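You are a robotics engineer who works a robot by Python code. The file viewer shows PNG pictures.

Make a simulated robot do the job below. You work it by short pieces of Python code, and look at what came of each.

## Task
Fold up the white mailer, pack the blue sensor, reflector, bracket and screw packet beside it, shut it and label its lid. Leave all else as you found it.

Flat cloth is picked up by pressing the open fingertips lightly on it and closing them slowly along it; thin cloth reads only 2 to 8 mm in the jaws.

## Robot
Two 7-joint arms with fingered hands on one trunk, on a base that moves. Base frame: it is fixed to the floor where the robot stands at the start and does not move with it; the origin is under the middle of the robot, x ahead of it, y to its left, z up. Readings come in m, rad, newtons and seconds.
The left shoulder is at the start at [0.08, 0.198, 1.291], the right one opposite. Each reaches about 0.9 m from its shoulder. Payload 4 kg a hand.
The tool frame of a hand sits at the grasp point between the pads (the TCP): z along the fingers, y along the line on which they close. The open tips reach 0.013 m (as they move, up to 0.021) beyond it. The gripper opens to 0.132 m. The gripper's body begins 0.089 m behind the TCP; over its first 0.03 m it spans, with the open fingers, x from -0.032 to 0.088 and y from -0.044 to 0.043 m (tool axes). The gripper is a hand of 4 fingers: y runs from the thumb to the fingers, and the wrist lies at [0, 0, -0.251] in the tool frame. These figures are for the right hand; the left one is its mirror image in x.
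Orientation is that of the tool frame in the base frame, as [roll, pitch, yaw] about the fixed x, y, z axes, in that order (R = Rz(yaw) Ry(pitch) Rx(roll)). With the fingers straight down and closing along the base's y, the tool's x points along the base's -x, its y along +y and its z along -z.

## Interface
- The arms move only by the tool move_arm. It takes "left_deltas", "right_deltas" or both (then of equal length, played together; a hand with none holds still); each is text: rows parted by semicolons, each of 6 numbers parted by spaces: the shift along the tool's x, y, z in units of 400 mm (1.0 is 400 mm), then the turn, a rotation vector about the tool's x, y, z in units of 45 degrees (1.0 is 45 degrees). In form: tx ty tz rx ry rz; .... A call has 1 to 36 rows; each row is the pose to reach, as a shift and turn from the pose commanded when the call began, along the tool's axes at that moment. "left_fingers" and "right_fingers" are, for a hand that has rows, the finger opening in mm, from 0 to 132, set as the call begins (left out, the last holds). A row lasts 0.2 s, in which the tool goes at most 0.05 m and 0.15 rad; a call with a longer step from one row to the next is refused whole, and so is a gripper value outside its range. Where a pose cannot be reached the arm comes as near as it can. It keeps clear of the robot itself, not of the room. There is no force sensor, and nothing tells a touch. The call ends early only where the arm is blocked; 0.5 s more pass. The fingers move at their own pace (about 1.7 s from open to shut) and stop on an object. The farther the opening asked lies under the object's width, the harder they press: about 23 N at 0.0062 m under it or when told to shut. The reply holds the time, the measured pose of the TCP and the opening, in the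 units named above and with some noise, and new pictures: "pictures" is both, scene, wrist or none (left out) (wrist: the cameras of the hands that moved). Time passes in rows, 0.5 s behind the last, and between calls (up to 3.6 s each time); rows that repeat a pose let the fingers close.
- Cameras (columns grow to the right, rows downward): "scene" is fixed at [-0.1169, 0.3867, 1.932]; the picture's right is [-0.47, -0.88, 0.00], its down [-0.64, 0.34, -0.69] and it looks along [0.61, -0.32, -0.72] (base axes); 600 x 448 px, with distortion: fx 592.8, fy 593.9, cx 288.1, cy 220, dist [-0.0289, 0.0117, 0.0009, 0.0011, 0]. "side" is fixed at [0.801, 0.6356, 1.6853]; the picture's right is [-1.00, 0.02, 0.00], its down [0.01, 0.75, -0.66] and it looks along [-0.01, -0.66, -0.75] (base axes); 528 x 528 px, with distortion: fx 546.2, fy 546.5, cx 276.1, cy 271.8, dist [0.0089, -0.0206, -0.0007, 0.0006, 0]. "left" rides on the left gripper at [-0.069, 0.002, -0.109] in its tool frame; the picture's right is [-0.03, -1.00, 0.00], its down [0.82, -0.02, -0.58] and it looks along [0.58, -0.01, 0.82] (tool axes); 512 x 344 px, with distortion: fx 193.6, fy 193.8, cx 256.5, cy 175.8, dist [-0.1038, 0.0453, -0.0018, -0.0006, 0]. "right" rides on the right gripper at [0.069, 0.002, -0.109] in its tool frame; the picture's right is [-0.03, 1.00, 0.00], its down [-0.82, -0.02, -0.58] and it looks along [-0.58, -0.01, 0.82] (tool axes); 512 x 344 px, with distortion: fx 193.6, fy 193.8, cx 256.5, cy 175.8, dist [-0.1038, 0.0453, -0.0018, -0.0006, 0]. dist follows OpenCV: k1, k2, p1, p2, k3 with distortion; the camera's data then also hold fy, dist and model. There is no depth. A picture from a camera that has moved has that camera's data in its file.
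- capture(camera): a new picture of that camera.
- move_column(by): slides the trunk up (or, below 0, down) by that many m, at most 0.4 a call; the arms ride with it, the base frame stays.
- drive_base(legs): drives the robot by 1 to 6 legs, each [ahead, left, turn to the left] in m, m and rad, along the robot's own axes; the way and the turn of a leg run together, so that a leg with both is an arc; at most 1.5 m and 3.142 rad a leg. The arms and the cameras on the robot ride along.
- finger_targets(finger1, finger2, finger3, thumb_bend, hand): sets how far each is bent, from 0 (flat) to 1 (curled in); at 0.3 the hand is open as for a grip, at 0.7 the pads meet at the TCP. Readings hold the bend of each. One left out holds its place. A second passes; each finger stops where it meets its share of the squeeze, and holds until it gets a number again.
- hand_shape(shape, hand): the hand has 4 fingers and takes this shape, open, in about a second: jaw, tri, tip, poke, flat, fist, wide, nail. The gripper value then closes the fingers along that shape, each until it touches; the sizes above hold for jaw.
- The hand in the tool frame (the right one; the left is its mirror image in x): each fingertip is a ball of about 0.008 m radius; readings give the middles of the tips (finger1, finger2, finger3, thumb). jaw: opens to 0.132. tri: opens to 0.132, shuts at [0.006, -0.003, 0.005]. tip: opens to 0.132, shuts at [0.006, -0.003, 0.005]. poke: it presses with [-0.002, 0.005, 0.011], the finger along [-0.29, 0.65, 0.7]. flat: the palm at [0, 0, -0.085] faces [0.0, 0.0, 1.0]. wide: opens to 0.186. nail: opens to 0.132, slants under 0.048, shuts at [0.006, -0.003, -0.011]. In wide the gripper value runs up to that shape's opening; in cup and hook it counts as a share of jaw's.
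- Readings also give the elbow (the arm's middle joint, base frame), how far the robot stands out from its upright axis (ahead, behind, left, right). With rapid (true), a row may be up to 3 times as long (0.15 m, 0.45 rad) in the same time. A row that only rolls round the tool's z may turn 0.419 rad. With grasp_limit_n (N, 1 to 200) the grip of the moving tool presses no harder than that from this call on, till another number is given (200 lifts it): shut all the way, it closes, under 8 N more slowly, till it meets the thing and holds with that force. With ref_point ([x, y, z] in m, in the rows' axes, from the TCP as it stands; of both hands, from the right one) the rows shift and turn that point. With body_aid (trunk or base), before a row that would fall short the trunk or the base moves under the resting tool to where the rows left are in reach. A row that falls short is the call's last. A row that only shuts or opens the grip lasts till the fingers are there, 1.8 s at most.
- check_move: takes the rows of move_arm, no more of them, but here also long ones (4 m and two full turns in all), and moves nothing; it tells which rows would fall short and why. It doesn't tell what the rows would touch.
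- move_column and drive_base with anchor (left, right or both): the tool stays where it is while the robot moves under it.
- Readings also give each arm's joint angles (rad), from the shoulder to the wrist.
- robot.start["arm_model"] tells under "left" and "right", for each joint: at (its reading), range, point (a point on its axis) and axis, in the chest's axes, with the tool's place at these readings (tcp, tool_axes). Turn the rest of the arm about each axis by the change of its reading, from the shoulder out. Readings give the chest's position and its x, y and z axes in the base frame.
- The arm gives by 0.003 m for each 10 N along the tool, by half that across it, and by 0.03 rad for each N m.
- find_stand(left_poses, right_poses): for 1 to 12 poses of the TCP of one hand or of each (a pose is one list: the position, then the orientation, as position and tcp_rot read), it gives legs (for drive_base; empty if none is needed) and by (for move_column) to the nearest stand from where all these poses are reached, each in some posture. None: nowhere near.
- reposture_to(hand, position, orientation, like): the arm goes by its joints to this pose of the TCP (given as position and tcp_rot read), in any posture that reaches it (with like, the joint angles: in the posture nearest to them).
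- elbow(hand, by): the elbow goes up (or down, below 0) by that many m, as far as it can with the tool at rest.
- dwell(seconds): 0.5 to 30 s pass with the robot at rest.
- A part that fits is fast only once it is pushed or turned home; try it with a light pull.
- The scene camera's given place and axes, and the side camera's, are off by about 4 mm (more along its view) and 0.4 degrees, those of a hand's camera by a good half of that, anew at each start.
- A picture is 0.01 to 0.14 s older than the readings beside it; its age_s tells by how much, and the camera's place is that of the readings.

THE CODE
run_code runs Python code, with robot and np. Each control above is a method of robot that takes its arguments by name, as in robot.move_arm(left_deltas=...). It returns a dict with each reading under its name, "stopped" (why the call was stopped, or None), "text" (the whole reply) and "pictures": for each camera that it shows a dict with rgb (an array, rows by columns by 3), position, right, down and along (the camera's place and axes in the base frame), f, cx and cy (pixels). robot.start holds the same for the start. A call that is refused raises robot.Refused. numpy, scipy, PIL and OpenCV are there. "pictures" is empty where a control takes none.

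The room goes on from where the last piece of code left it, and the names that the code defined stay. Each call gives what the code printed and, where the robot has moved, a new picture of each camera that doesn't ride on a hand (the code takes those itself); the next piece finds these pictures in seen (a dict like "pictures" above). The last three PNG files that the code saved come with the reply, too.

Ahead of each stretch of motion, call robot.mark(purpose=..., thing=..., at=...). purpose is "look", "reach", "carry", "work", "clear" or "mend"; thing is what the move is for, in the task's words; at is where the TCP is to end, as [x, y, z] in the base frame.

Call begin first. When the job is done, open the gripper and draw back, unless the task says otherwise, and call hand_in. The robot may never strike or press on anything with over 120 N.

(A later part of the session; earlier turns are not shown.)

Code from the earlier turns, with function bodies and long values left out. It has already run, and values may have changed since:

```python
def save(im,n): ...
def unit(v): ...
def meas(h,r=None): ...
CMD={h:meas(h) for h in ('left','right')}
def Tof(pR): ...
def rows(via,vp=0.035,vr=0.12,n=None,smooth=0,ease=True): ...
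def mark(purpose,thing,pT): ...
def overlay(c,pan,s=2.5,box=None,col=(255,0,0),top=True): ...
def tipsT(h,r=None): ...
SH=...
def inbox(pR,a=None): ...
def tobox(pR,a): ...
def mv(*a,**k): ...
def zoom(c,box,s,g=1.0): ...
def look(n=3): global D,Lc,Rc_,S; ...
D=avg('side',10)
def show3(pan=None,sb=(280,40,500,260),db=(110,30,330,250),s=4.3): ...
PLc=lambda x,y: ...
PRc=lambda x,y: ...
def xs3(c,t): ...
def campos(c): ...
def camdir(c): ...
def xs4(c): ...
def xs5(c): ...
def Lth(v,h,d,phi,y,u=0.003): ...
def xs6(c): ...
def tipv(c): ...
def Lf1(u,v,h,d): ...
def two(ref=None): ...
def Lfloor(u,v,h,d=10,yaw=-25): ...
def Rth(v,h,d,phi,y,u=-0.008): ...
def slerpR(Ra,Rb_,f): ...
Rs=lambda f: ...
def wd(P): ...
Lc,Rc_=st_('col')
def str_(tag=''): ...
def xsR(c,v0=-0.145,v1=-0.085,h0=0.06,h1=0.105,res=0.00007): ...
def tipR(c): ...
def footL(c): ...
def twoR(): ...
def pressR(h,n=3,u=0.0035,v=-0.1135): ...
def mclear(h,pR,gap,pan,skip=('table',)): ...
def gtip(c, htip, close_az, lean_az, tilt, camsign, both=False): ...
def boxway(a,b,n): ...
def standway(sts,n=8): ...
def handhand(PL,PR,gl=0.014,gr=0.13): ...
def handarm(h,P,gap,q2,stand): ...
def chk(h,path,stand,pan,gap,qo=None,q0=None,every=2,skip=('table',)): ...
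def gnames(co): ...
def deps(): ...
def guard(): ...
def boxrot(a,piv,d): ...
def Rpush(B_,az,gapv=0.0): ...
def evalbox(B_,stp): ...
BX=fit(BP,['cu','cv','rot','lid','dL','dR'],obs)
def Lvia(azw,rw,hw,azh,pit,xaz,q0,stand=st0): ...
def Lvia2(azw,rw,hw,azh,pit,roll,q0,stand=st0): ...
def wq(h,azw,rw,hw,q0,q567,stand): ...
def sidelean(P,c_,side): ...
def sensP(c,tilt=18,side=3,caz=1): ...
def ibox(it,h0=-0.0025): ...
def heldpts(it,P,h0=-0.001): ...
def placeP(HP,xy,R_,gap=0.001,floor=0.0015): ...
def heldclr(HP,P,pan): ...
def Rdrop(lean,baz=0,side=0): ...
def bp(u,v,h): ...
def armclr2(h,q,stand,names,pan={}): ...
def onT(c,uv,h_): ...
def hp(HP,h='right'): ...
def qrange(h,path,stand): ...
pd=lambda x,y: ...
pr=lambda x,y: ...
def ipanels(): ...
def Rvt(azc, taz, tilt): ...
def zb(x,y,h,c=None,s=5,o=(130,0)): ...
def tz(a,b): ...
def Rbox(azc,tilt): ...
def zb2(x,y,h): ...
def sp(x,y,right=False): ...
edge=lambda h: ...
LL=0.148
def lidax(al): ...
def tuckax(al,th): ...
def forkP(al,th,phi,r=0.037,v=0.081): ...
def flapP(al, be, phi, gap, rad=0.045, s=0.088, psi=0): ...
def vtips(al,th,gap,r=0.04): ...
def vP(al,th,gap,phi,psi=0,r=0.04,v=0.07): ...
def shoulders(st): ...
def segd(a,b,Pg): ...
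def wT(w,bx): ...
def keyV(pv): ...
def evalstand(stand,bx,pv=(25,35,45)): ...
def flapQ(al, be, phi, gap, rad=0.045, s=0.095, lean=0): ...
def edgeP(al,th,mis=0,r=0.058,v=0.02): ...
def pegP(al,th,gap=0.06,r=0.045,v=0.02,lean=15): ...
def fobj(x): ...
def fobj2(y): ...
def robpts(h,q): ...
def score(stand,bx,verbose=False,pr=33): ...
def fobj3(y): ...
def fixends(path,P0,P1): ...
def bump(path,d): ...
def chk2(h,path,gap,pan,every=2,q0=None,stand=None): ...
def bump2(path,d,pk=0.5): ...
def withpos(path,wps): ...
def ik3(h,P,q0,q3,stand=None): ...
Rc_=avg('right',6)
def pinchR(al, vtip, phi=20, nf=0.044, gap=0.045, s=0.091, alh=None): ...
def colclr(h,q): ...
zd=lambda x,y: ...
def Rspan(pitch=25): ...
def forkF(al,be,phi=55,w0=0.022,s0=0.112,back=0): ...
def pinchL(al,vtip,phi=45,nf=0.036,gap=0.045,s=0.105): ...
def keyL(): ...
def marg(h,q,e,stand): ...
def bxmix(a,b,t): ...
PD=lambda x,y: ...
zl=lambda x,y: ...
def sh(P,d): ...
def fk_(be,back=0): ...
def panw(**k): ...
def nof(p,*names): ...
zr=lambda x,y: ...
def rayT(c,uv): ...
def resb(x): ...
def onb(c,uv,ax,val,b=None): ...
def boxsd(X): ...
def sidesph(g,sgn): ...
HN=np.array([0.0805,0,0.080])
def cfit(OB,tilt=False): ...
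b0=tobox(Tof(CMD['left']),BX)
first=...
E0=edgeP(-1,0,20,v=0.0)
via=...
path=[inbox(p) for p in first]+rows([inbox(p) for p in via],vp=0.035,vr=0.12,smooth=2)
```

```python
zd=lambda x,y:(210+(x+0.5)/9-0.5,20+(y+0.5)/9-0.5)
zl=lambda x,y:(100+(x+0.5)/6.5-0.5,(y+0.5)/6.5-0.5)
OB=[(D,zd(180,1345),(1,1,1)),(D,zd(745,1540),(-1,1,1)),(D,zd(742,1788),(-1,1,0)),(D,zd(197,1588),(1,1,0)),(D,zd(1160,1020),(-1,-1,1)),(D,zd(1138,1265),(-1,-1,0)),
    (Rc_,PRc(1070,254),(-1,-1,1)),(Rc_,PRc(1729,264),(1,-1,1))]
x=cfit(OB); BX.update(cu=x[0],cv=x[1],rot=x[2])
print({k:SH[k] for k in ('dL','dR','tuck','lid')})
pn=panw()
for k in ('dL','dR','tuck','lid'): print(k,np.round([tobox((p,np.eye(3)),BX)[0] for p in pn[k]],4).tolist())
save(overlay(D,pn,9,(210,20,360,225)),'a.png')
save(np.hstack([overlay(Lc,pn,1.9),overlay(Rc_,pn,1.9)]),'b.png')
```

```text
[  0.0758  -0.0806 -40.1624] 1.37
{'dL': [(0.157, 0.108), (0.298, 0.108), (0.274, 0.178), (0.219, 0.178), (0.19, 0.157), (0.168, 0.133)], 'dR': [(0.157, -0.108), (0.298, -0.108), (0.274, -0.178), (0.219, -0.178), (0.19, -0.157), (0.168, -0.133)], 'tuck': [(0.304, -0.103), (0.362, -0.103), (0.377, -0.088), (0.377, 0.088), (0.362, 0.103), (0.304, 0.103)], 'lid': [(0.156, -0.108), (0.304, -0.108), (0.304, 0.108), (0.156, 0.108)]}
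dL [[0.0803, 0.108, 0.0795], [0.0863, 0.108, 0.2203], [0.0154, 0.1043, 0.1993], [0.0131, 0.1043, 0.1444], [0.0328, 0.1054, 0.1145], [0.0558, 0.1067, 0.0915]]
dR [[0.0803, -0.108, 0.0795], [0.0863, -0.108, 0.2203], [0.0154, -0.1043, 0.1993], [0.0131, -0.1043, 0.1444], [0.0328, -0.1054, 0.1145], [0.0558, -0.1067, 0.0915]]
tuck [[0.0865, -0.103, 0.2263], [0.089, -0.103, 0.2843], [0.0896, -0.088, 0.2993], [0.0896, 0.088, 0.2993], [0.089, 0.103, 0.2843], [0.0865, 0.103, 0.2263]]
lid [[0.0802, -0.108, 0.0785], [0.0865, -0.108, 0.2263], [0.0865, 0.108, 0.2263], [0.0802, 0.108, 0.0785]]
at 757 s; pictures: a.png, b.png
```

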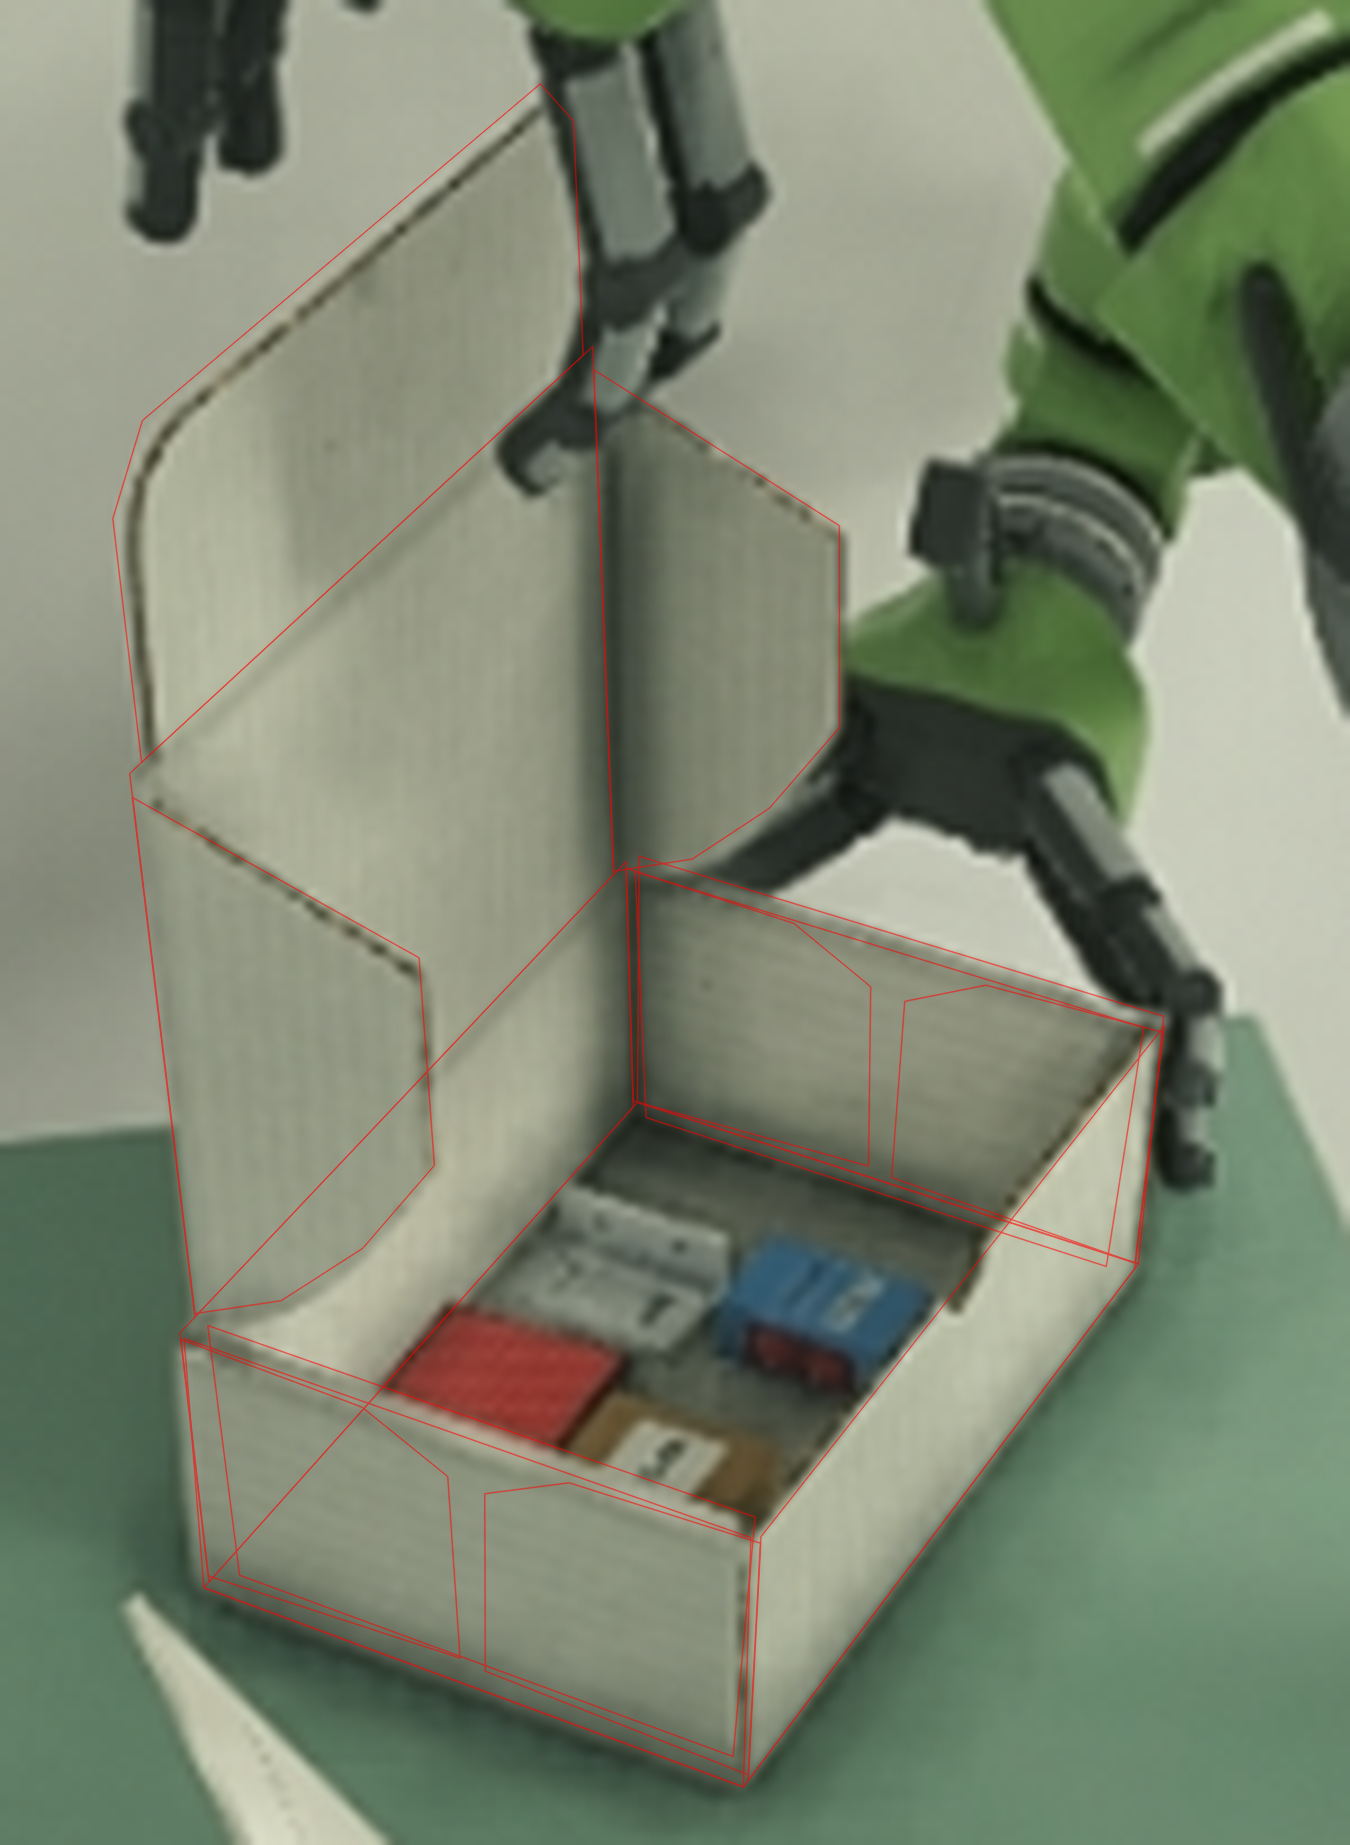

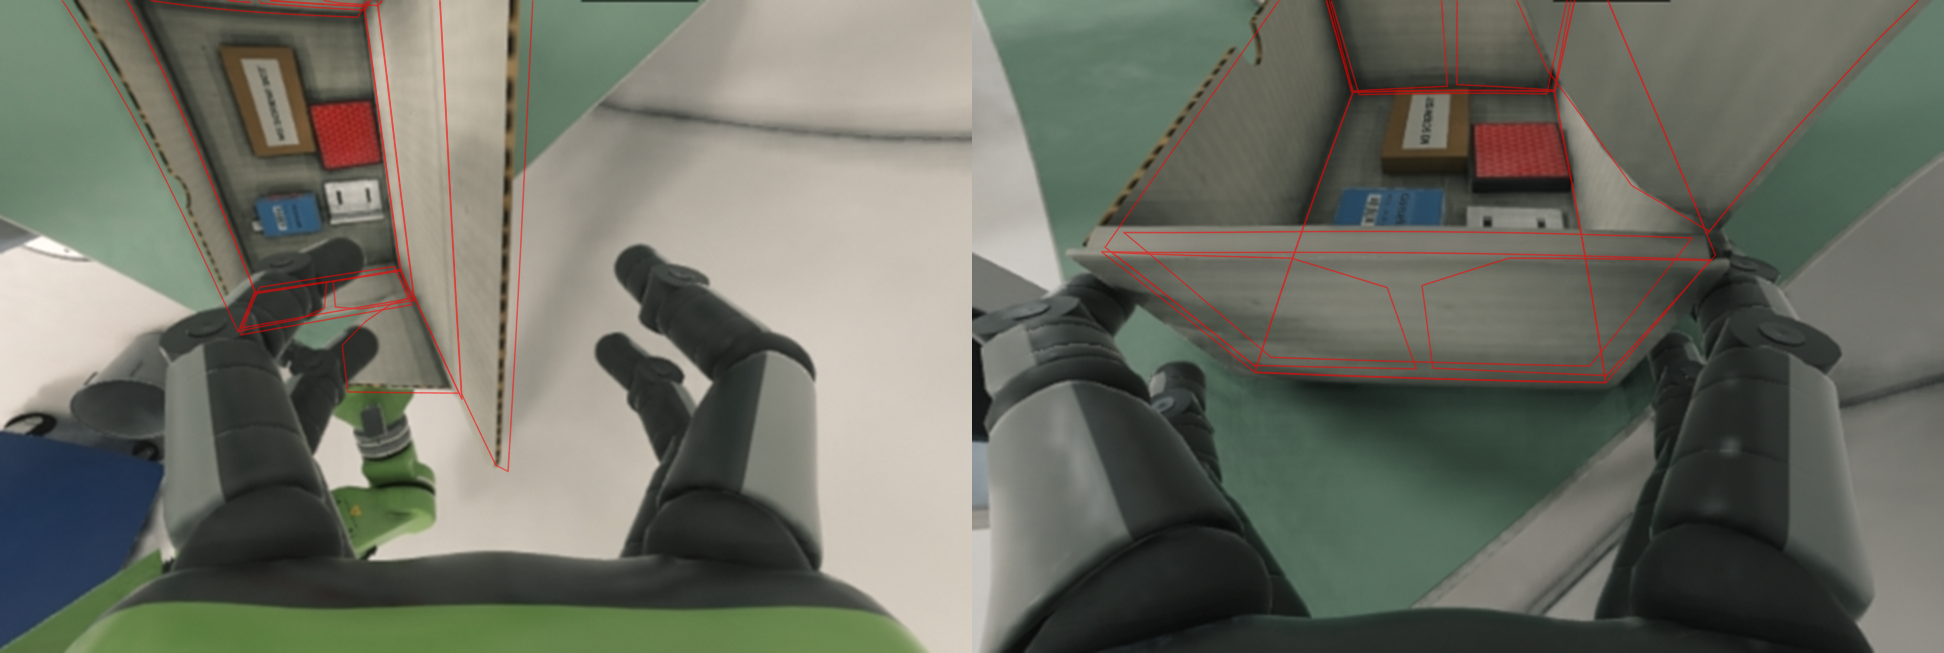

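```python
def plane(c,a,b):
    o,d1=rayT(c,a); _,d2=rayT(c,b); n=unit(np.cross(d1,d2)); return n,n@o
n1,c1=plane(D,zd(200,400),zd(530,120)); n2,c2=plane(Lc,zl(1108,60),zl(1058,1500))
vb=bp(0,1,0)-bp(0,0,0)
for v in (-0.08,0,0.08):
    X=np.linalg.solve(np.array([n1,n2,vb]),[c1,c2,vb@bp(0,v,0)]); print(tobox((X,np.eye(3)),BX)[0].round(4))
n1,c1=plane(D,zd(190,738),zd(490,470)); n2,c2=plane(Lc,zl(826,40),zl(897,1250))
for v in (-0.08,0,0.08):
    X=np.linalg.solve(np.array([n1,n2,vb]),[c1,c2,vb@bp(0,v,0)]); print('crease',tobox((X,np.eye(3)),BX)[0].round(4))
print(HN,LL,tobox(Tof(CMD['left']),BX)[0].round(4),[tobox((v,np.eye(3)),BX)[0].round(4) for v in tipsT('left')],[tobox((v,np.eye(3)),BX)[0].round(4) for v in tipsT('right')])
```

```text
[ 0.0857 -0.08    0.2964]
[ 0.0863 -0.      0.296 ]
[0.0869 0.08   0.2956]
crease [ 0.0827 -0.08    0.2224]
crease [0.0831 0.     0.2235]
crease [0.0835 0.08   0.2245]
[0.0805 0.     0.08  ] 0.148 [ 0.0836 -0.003   0.2907] [array([0.0386, 0.0141, 0.2706]), array([ 0.0354, -0.0216,  0.2684]), array([ 0.1317, -0.0246,  0.3034]), array([0.1331, 0.0129, 0.3027])] [array([ 0.0951, -0.0919,  0.0512]), array([ 0.0949, -0.1076,  0.0194]), array([-0.0816, -0.1277,  0.0244]), array([-0.0869, -0.1164,  0.0602])]
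at 757 s; pictures: none, as the robot has not moved
```

```python
HN=np.array([0.0795,0,0.0775]); LL=0.147
Pp=inbox(edgeP(-1.5,1.0,19,r=0.057,v=-0.002))
print(tobox(Pp,BX)[0])
path=rows([Tof(CMD['left']),Pp],n=3)+[Pp]*3
mark('work','white mailer: tuck flap',inbox(edgeP(8,100,-22,r=0.057,v=-0.002))[0])
r=mv(L=path,lf=0,grasp_limit_n=8)
look(2); show3(None,db=(170,10,390,230))
```

```text
[ 0.0823 -0.002   0.2862]
TEXT ["left joints allow a turn about the tool's z of: [1.396, -5.061]"]
rows 6 clock 758.7
left T [ 0.1358 -0.1355  0.2856] err mm [-1.5 -0.3 -0.6] deg [ 0.  -0.1 -0. ] open 0.0437 q [-0.62, 0.286, 1.007, 0.929, 0.827, -2.471, -1.841]
at 759 s; pictures: scene, side, a.png, b.png
```

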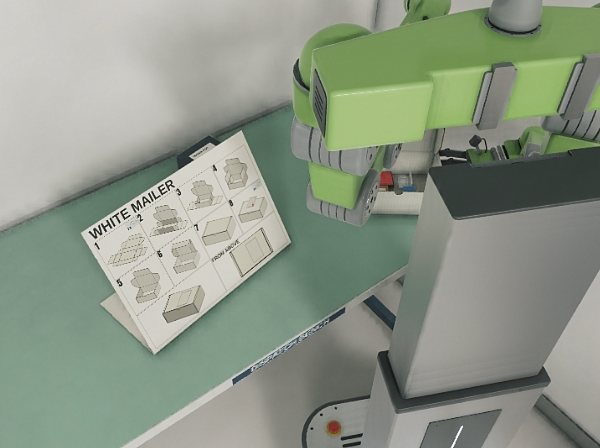

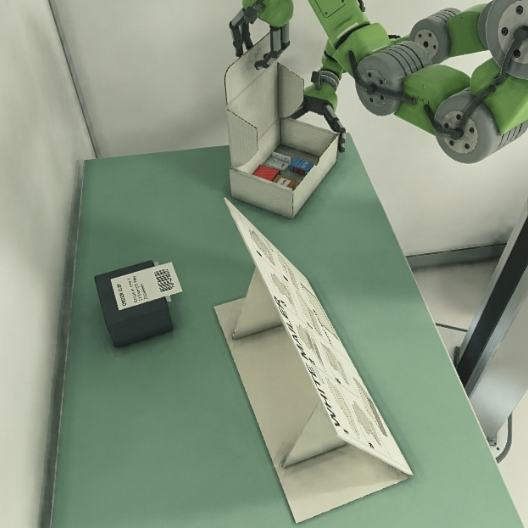

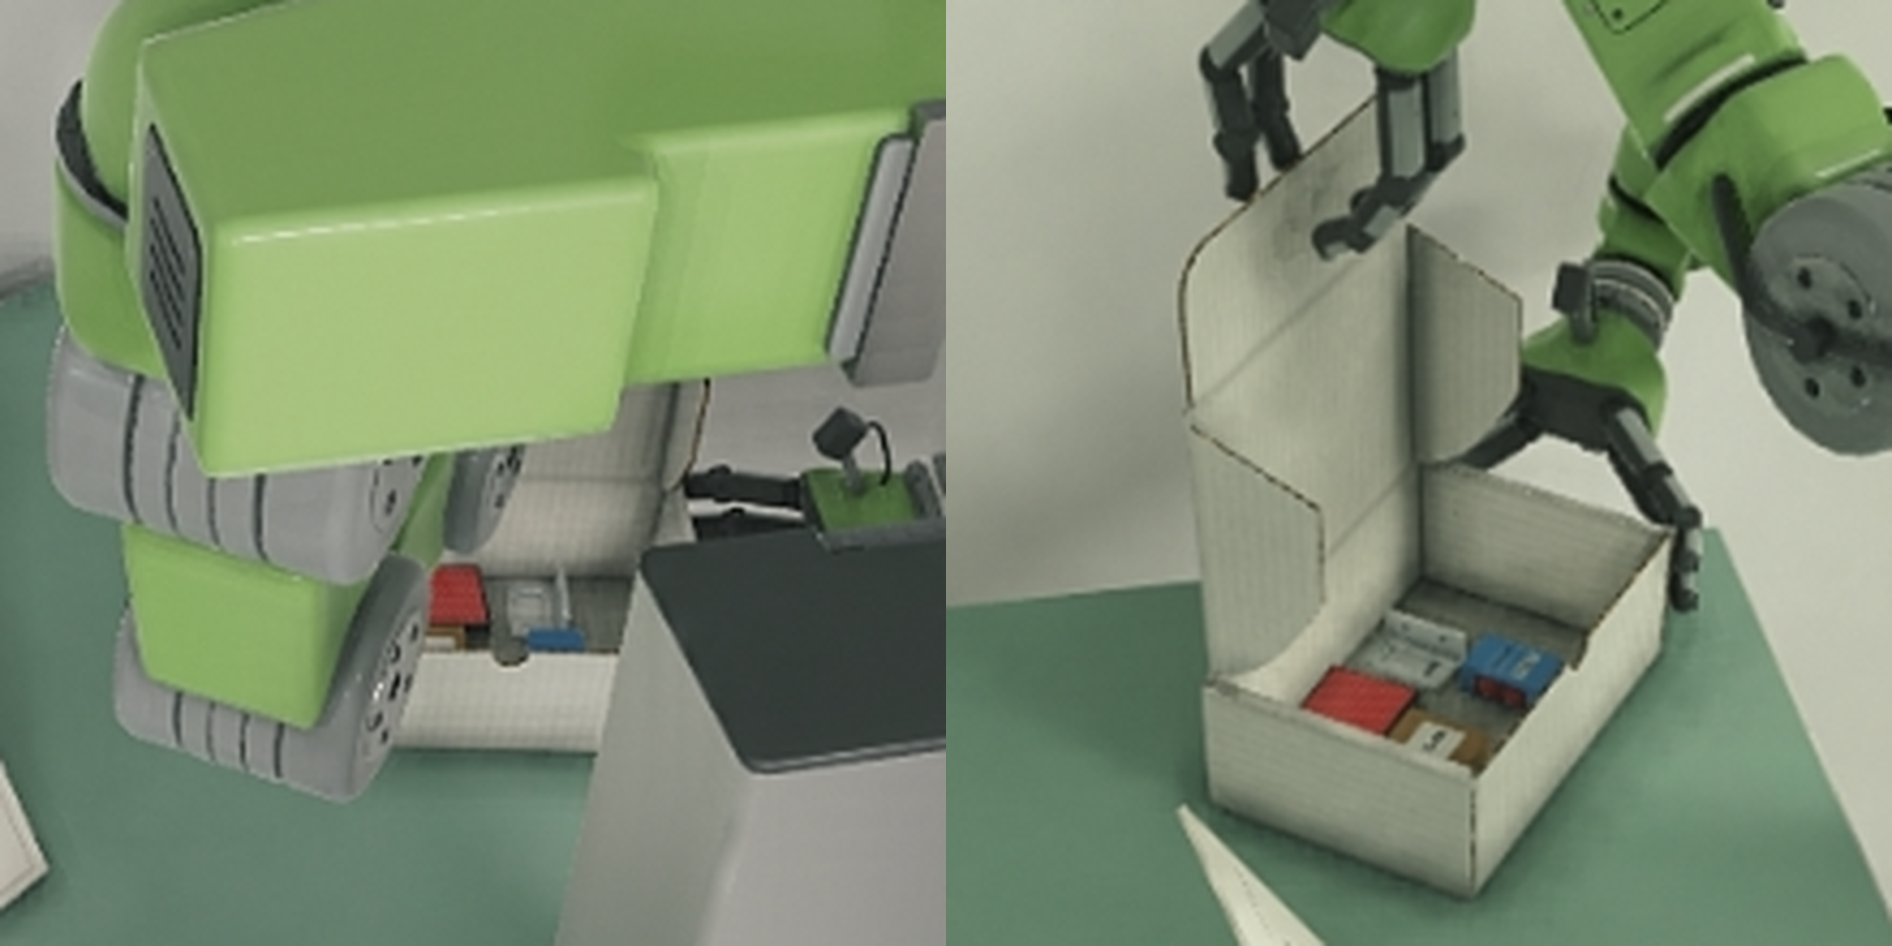

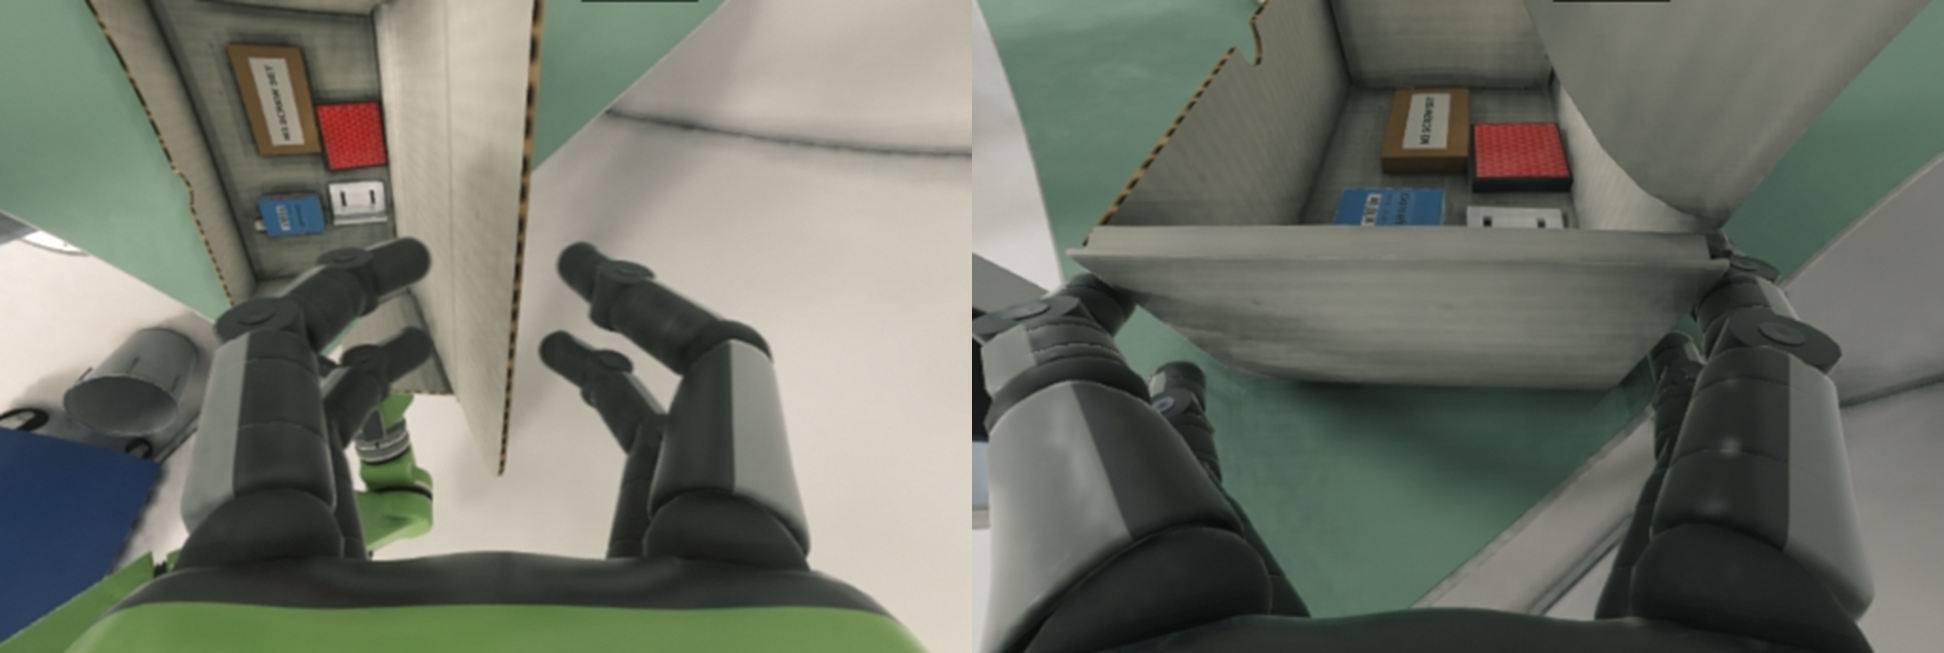

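```python
r=mv(L=[Pp],lf=0,grasp_limit_n=10)
print(r['left_opening'],r['left_bend'])
look(2); show3(None,db=(170,10,390,230))
```

```text
TEXT ["left joints allow a turn about the tool's z of: [1.396, -5.061]"]
rows 1 clock 760.6
left T [ 0.136  -0.1347  0.2854] err mm [-1.3  0.5 -0.8] deg [-0.1  0.  -0.2] open 0.0008 q [-0.618, 0.286, 1.005, 0.927, 0.829, -2.471, -1.841]
0.0008 [0.71, 0.71, 0.7, 0.69]
at 761 s; pictures: scene, side, a.png, b.png
```

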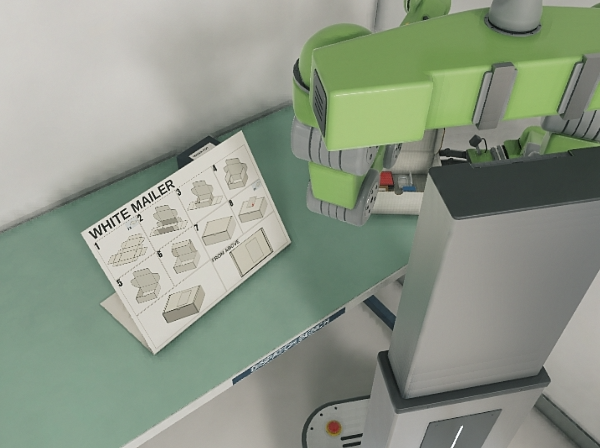

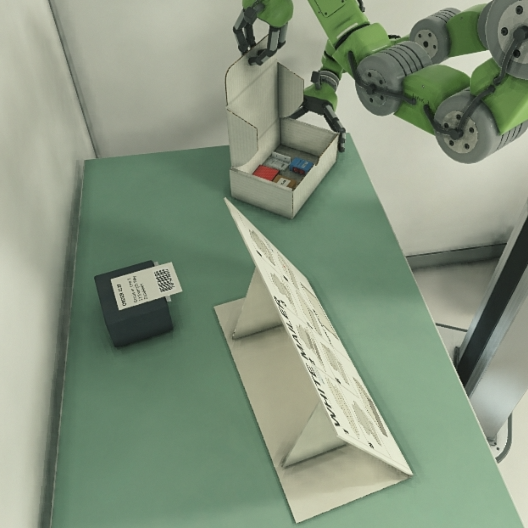

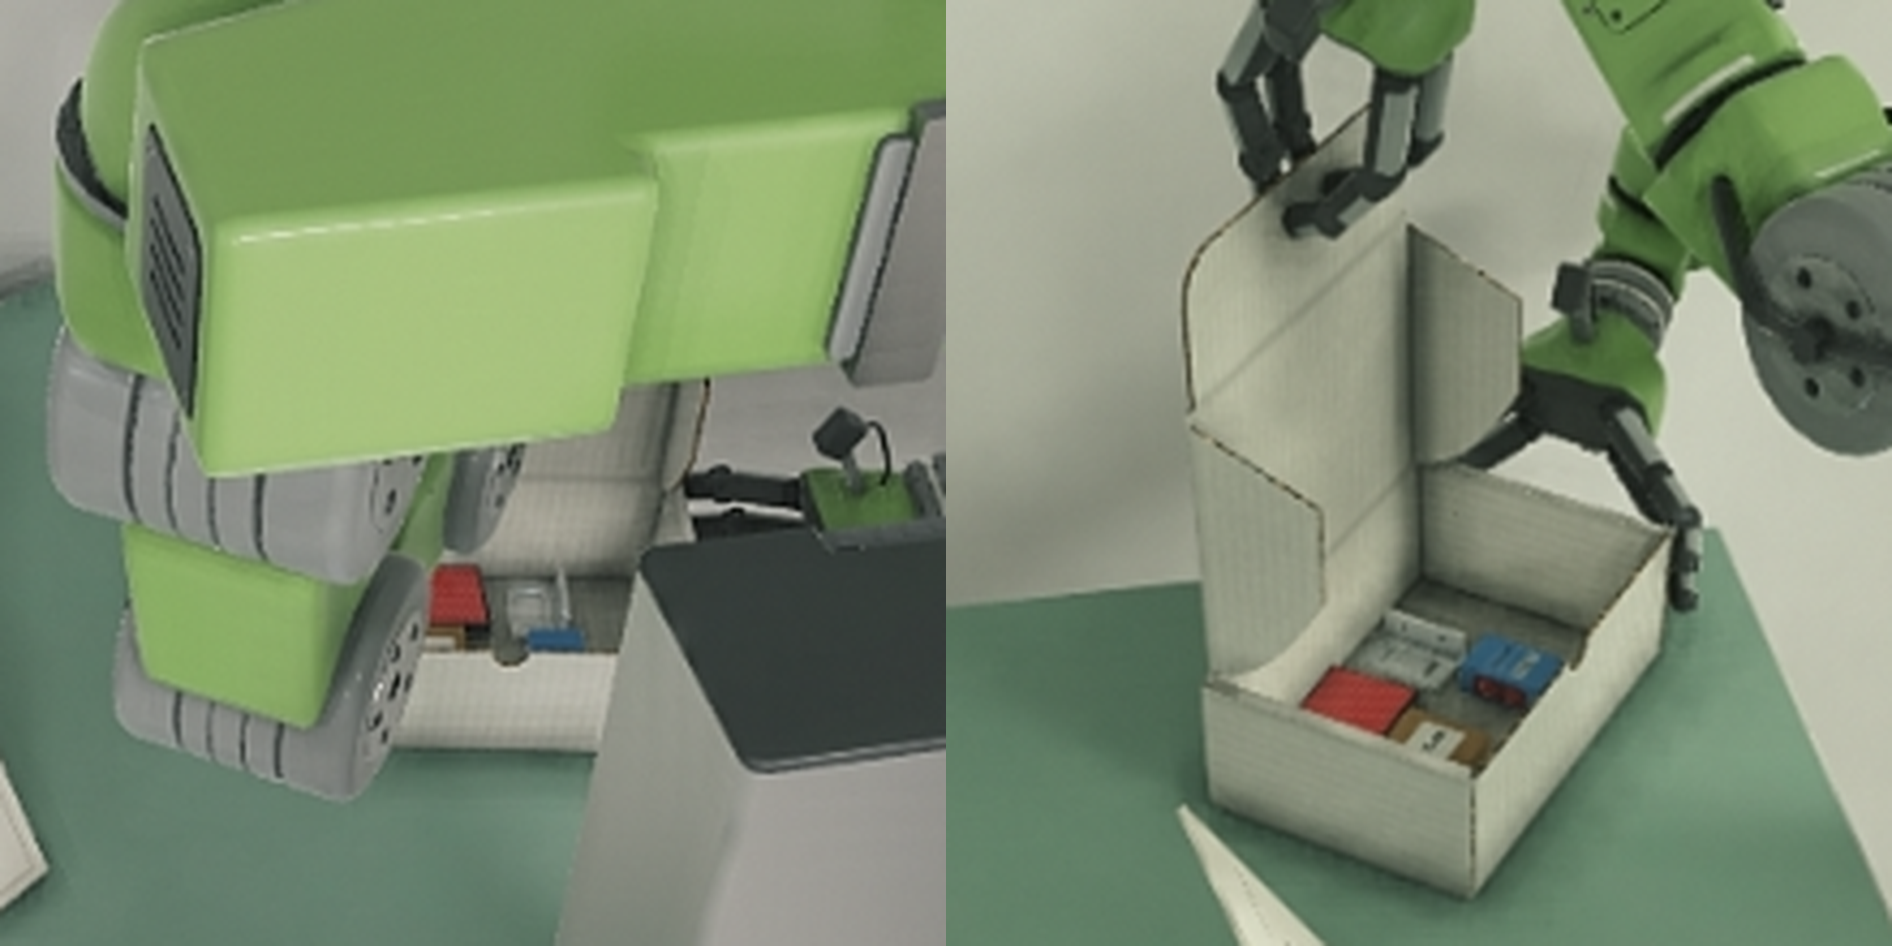

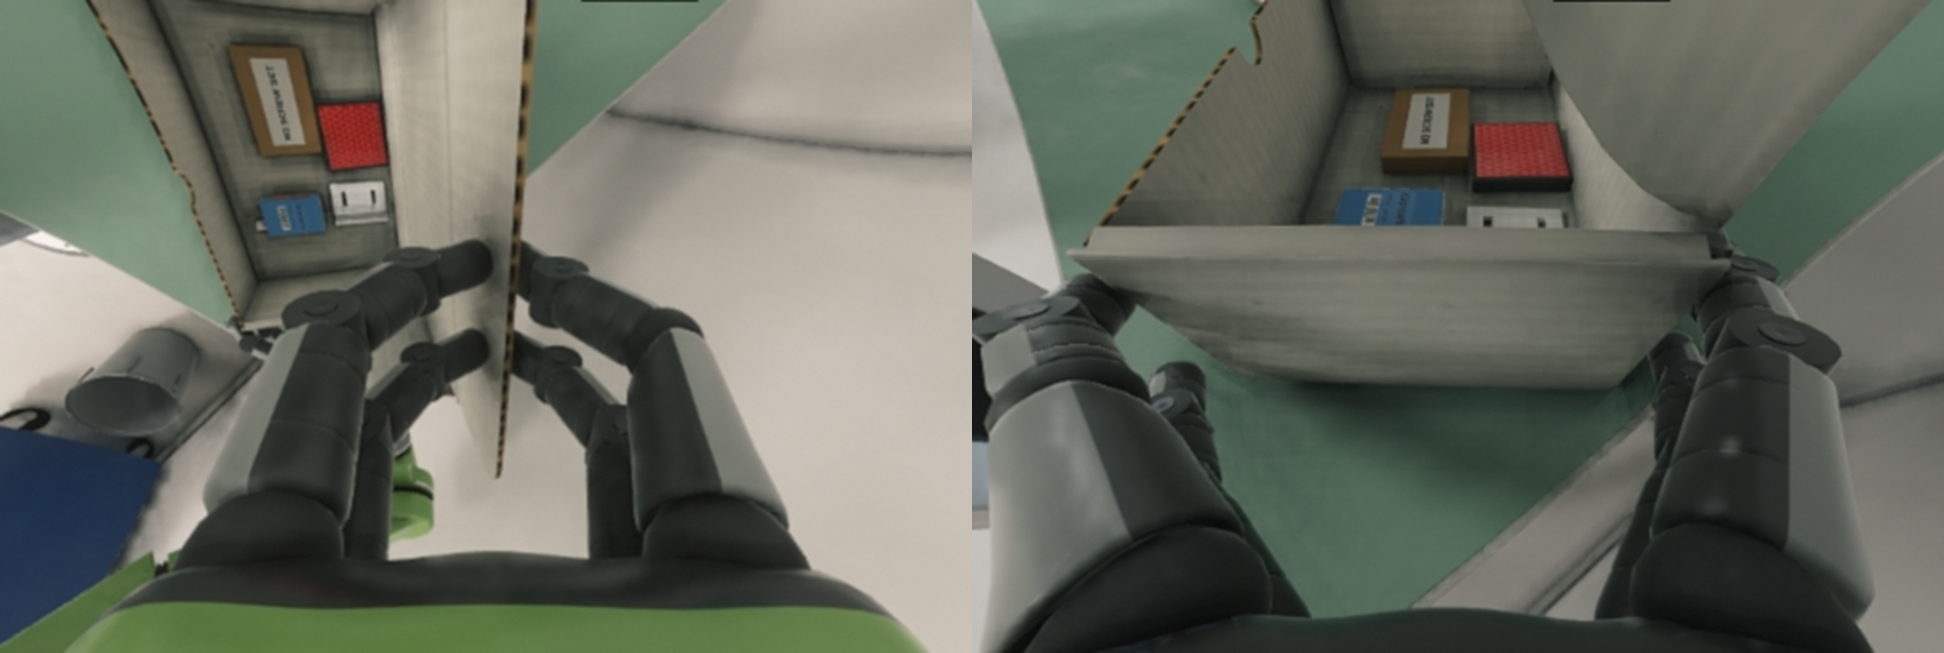

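```python
def eP(a,b,n,r=0.057,v=-0.002): return [inbox(edgeP(*(np.array(a)+(np.array(b)-np.array(a))*t),r=r,v=v)) for t in np.linspace(0,1,n+1)]
A0=(-1.5,1.0,19); A1=(3.5,55,-2)
path=rows(eP(A0,A1,20),vp=0.02,vr=0.09); print(len(path))
r=mv(L=path)
look(2); show3(panw(lid=5.5,tuck=55),db=(170,10,390,230))
```

```text
9
TEXT ["left joints allow a turn about the tool's z of: [0.873, -5.061]"]
rows 9 clock 762.9
left T [ 0.0856 -0.0918  0.262 ] err mm [-2.4  1.8  5.2] deg [-0.3 -0.4 -0.2] open 0.0022 q [-0.862, -0.319, 0.74, 1.799, -0.051, -1.63, -2.143]
at 763 s; pictures: scene, side, a.png, b.png
```

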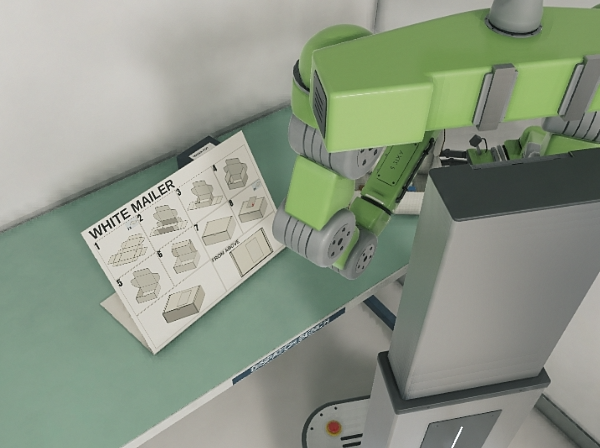

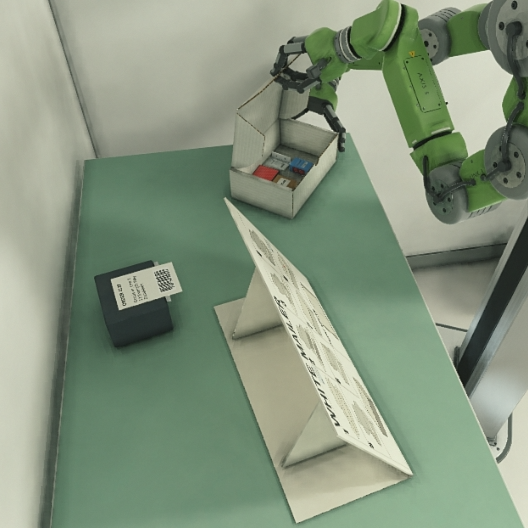

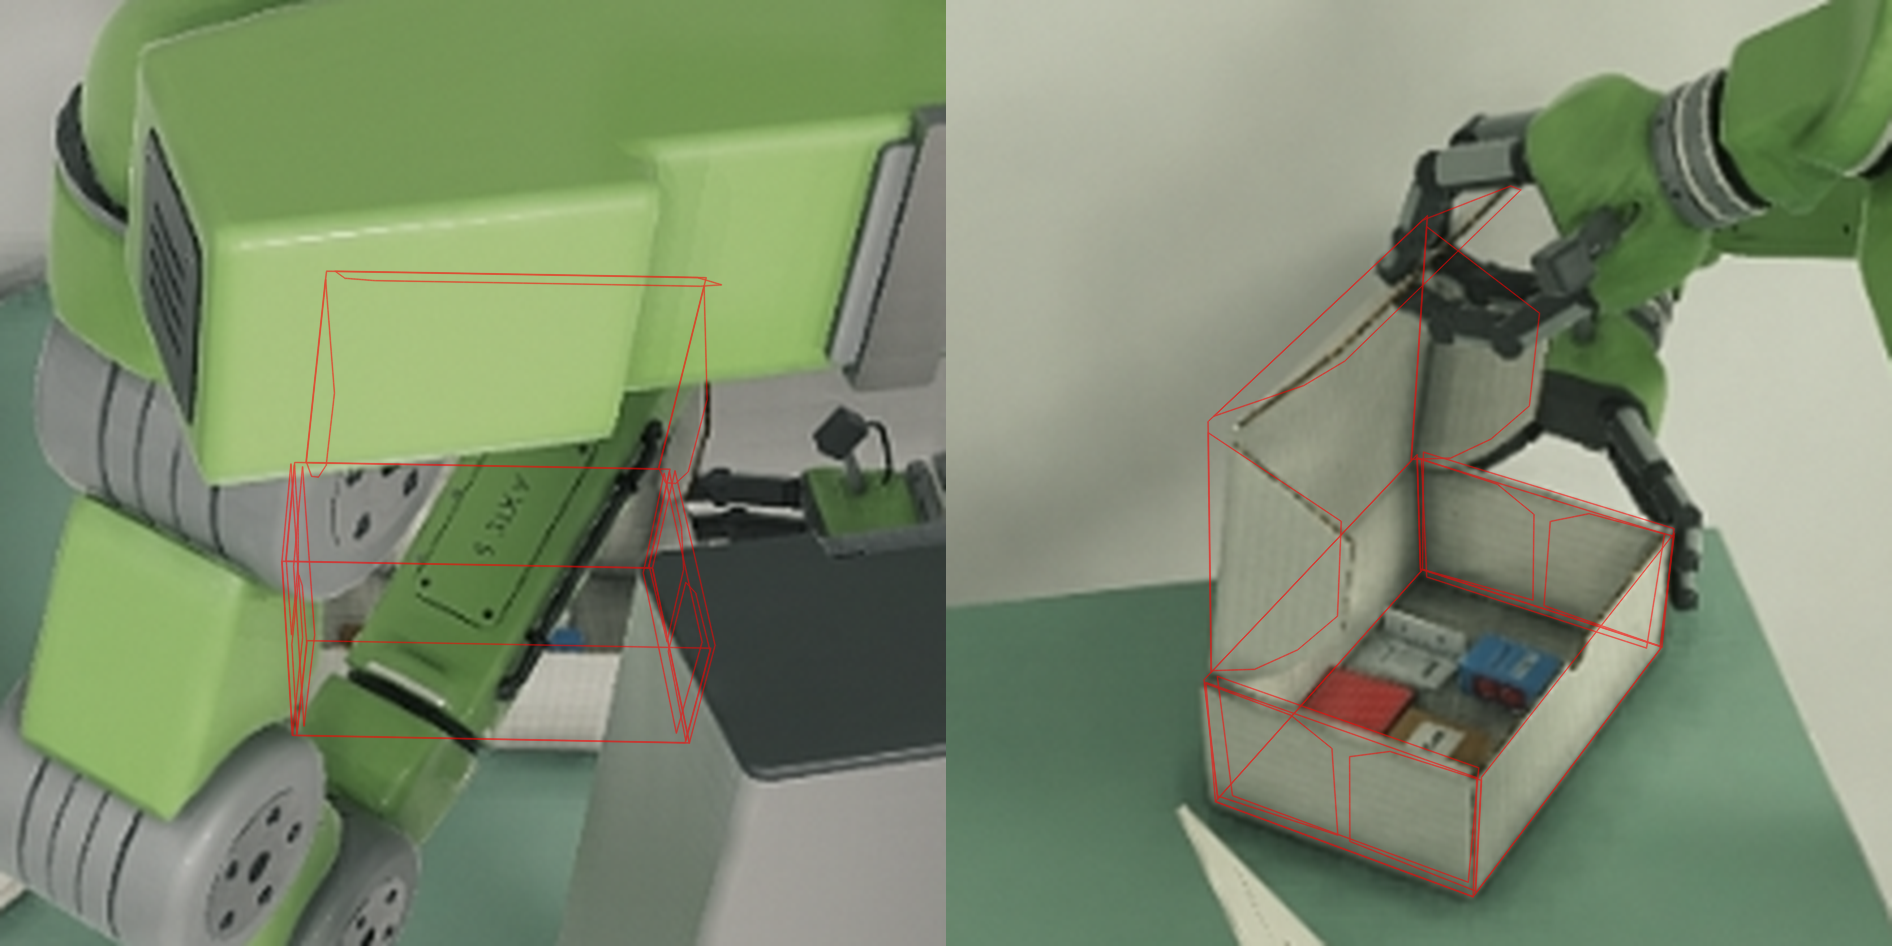

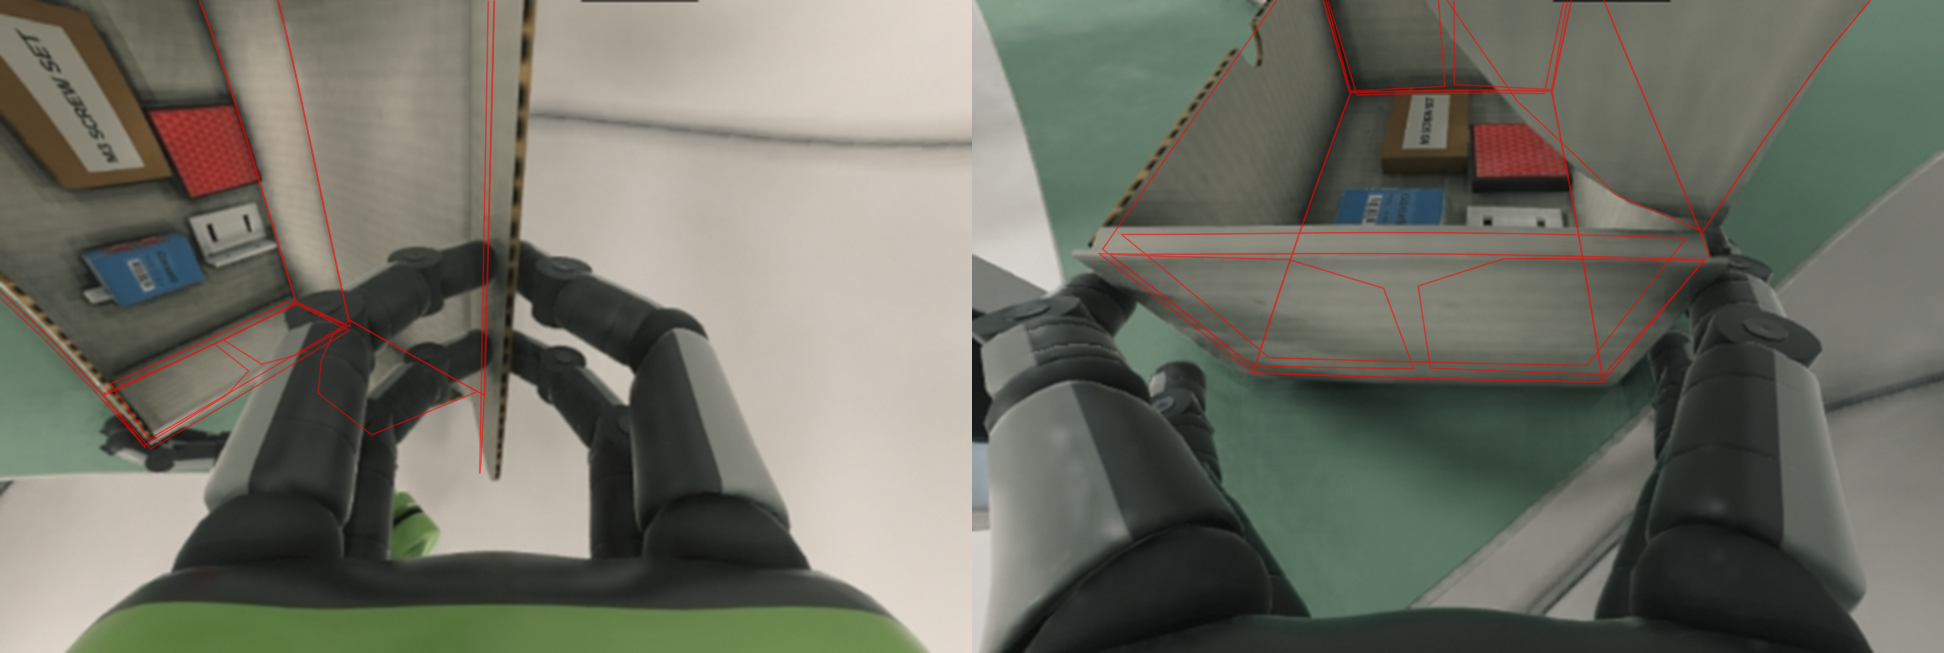

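```python
def PD2(x,y): return (170+(x-946+0.5)/4.3-0.5,10+(y+0.5)/4.3-0.5)
def B_(X): return tobox((X,np.eye(3)),BX)[0]
def lineuh(l1,l2,vs=(0,)):
    n1,c1=plane(*l1); n2,c2=plane(*l2); vb=bp(0,1,0)-bp(0,0,0)
    return [B_(np.linalg.solve(np.array([n1,n2,vb]),[c1,c2,vb@bp(0,v,0)])).round(4) for v in vs]
print(B_(Tof(meas('left'))[0]).round(4),B_(Tof(CMD['left'])[0]).round(4),[B_(v).round(4) for v in tipsT('left')])
print('edge',lineuh((D,PD2(1345,345),PD2(1505,192)),(Lc,PLc(528,20),PLc(497,470)),(-0.08,0,0.08)))
print('lid corner',onb(D,PD2(1236,431),1,0.106,BX))
print('flap corner',onb(D,PD2(1352,541),1,0.1043,BX))
save(zoom(D,(210,20,360,225),9),'a.png')
```

```text
[ 0.0147 -0.0022  0.262 ] [ 0.0178 -0.002   0.2568] [array([0.0152, 0.0163, 0.2557]), array([ 0.0164, -0.0202,  0.2562]), array([ 0.0248, -0.0204,  0.2677]), array([0.0243, 0.0162, 0.2665])]
edge [array([ 0.0041, -0.08  ,  0.2765]), array([0.0041, 0.    , 0.2768]), array([0.0042, 0.08  , 0.277 ])]
lid corner [0.0572 0.106  0.2241]
flap corner [-0.0025  0.1043  0.1828]
at 763 s; pictures: a.png
```

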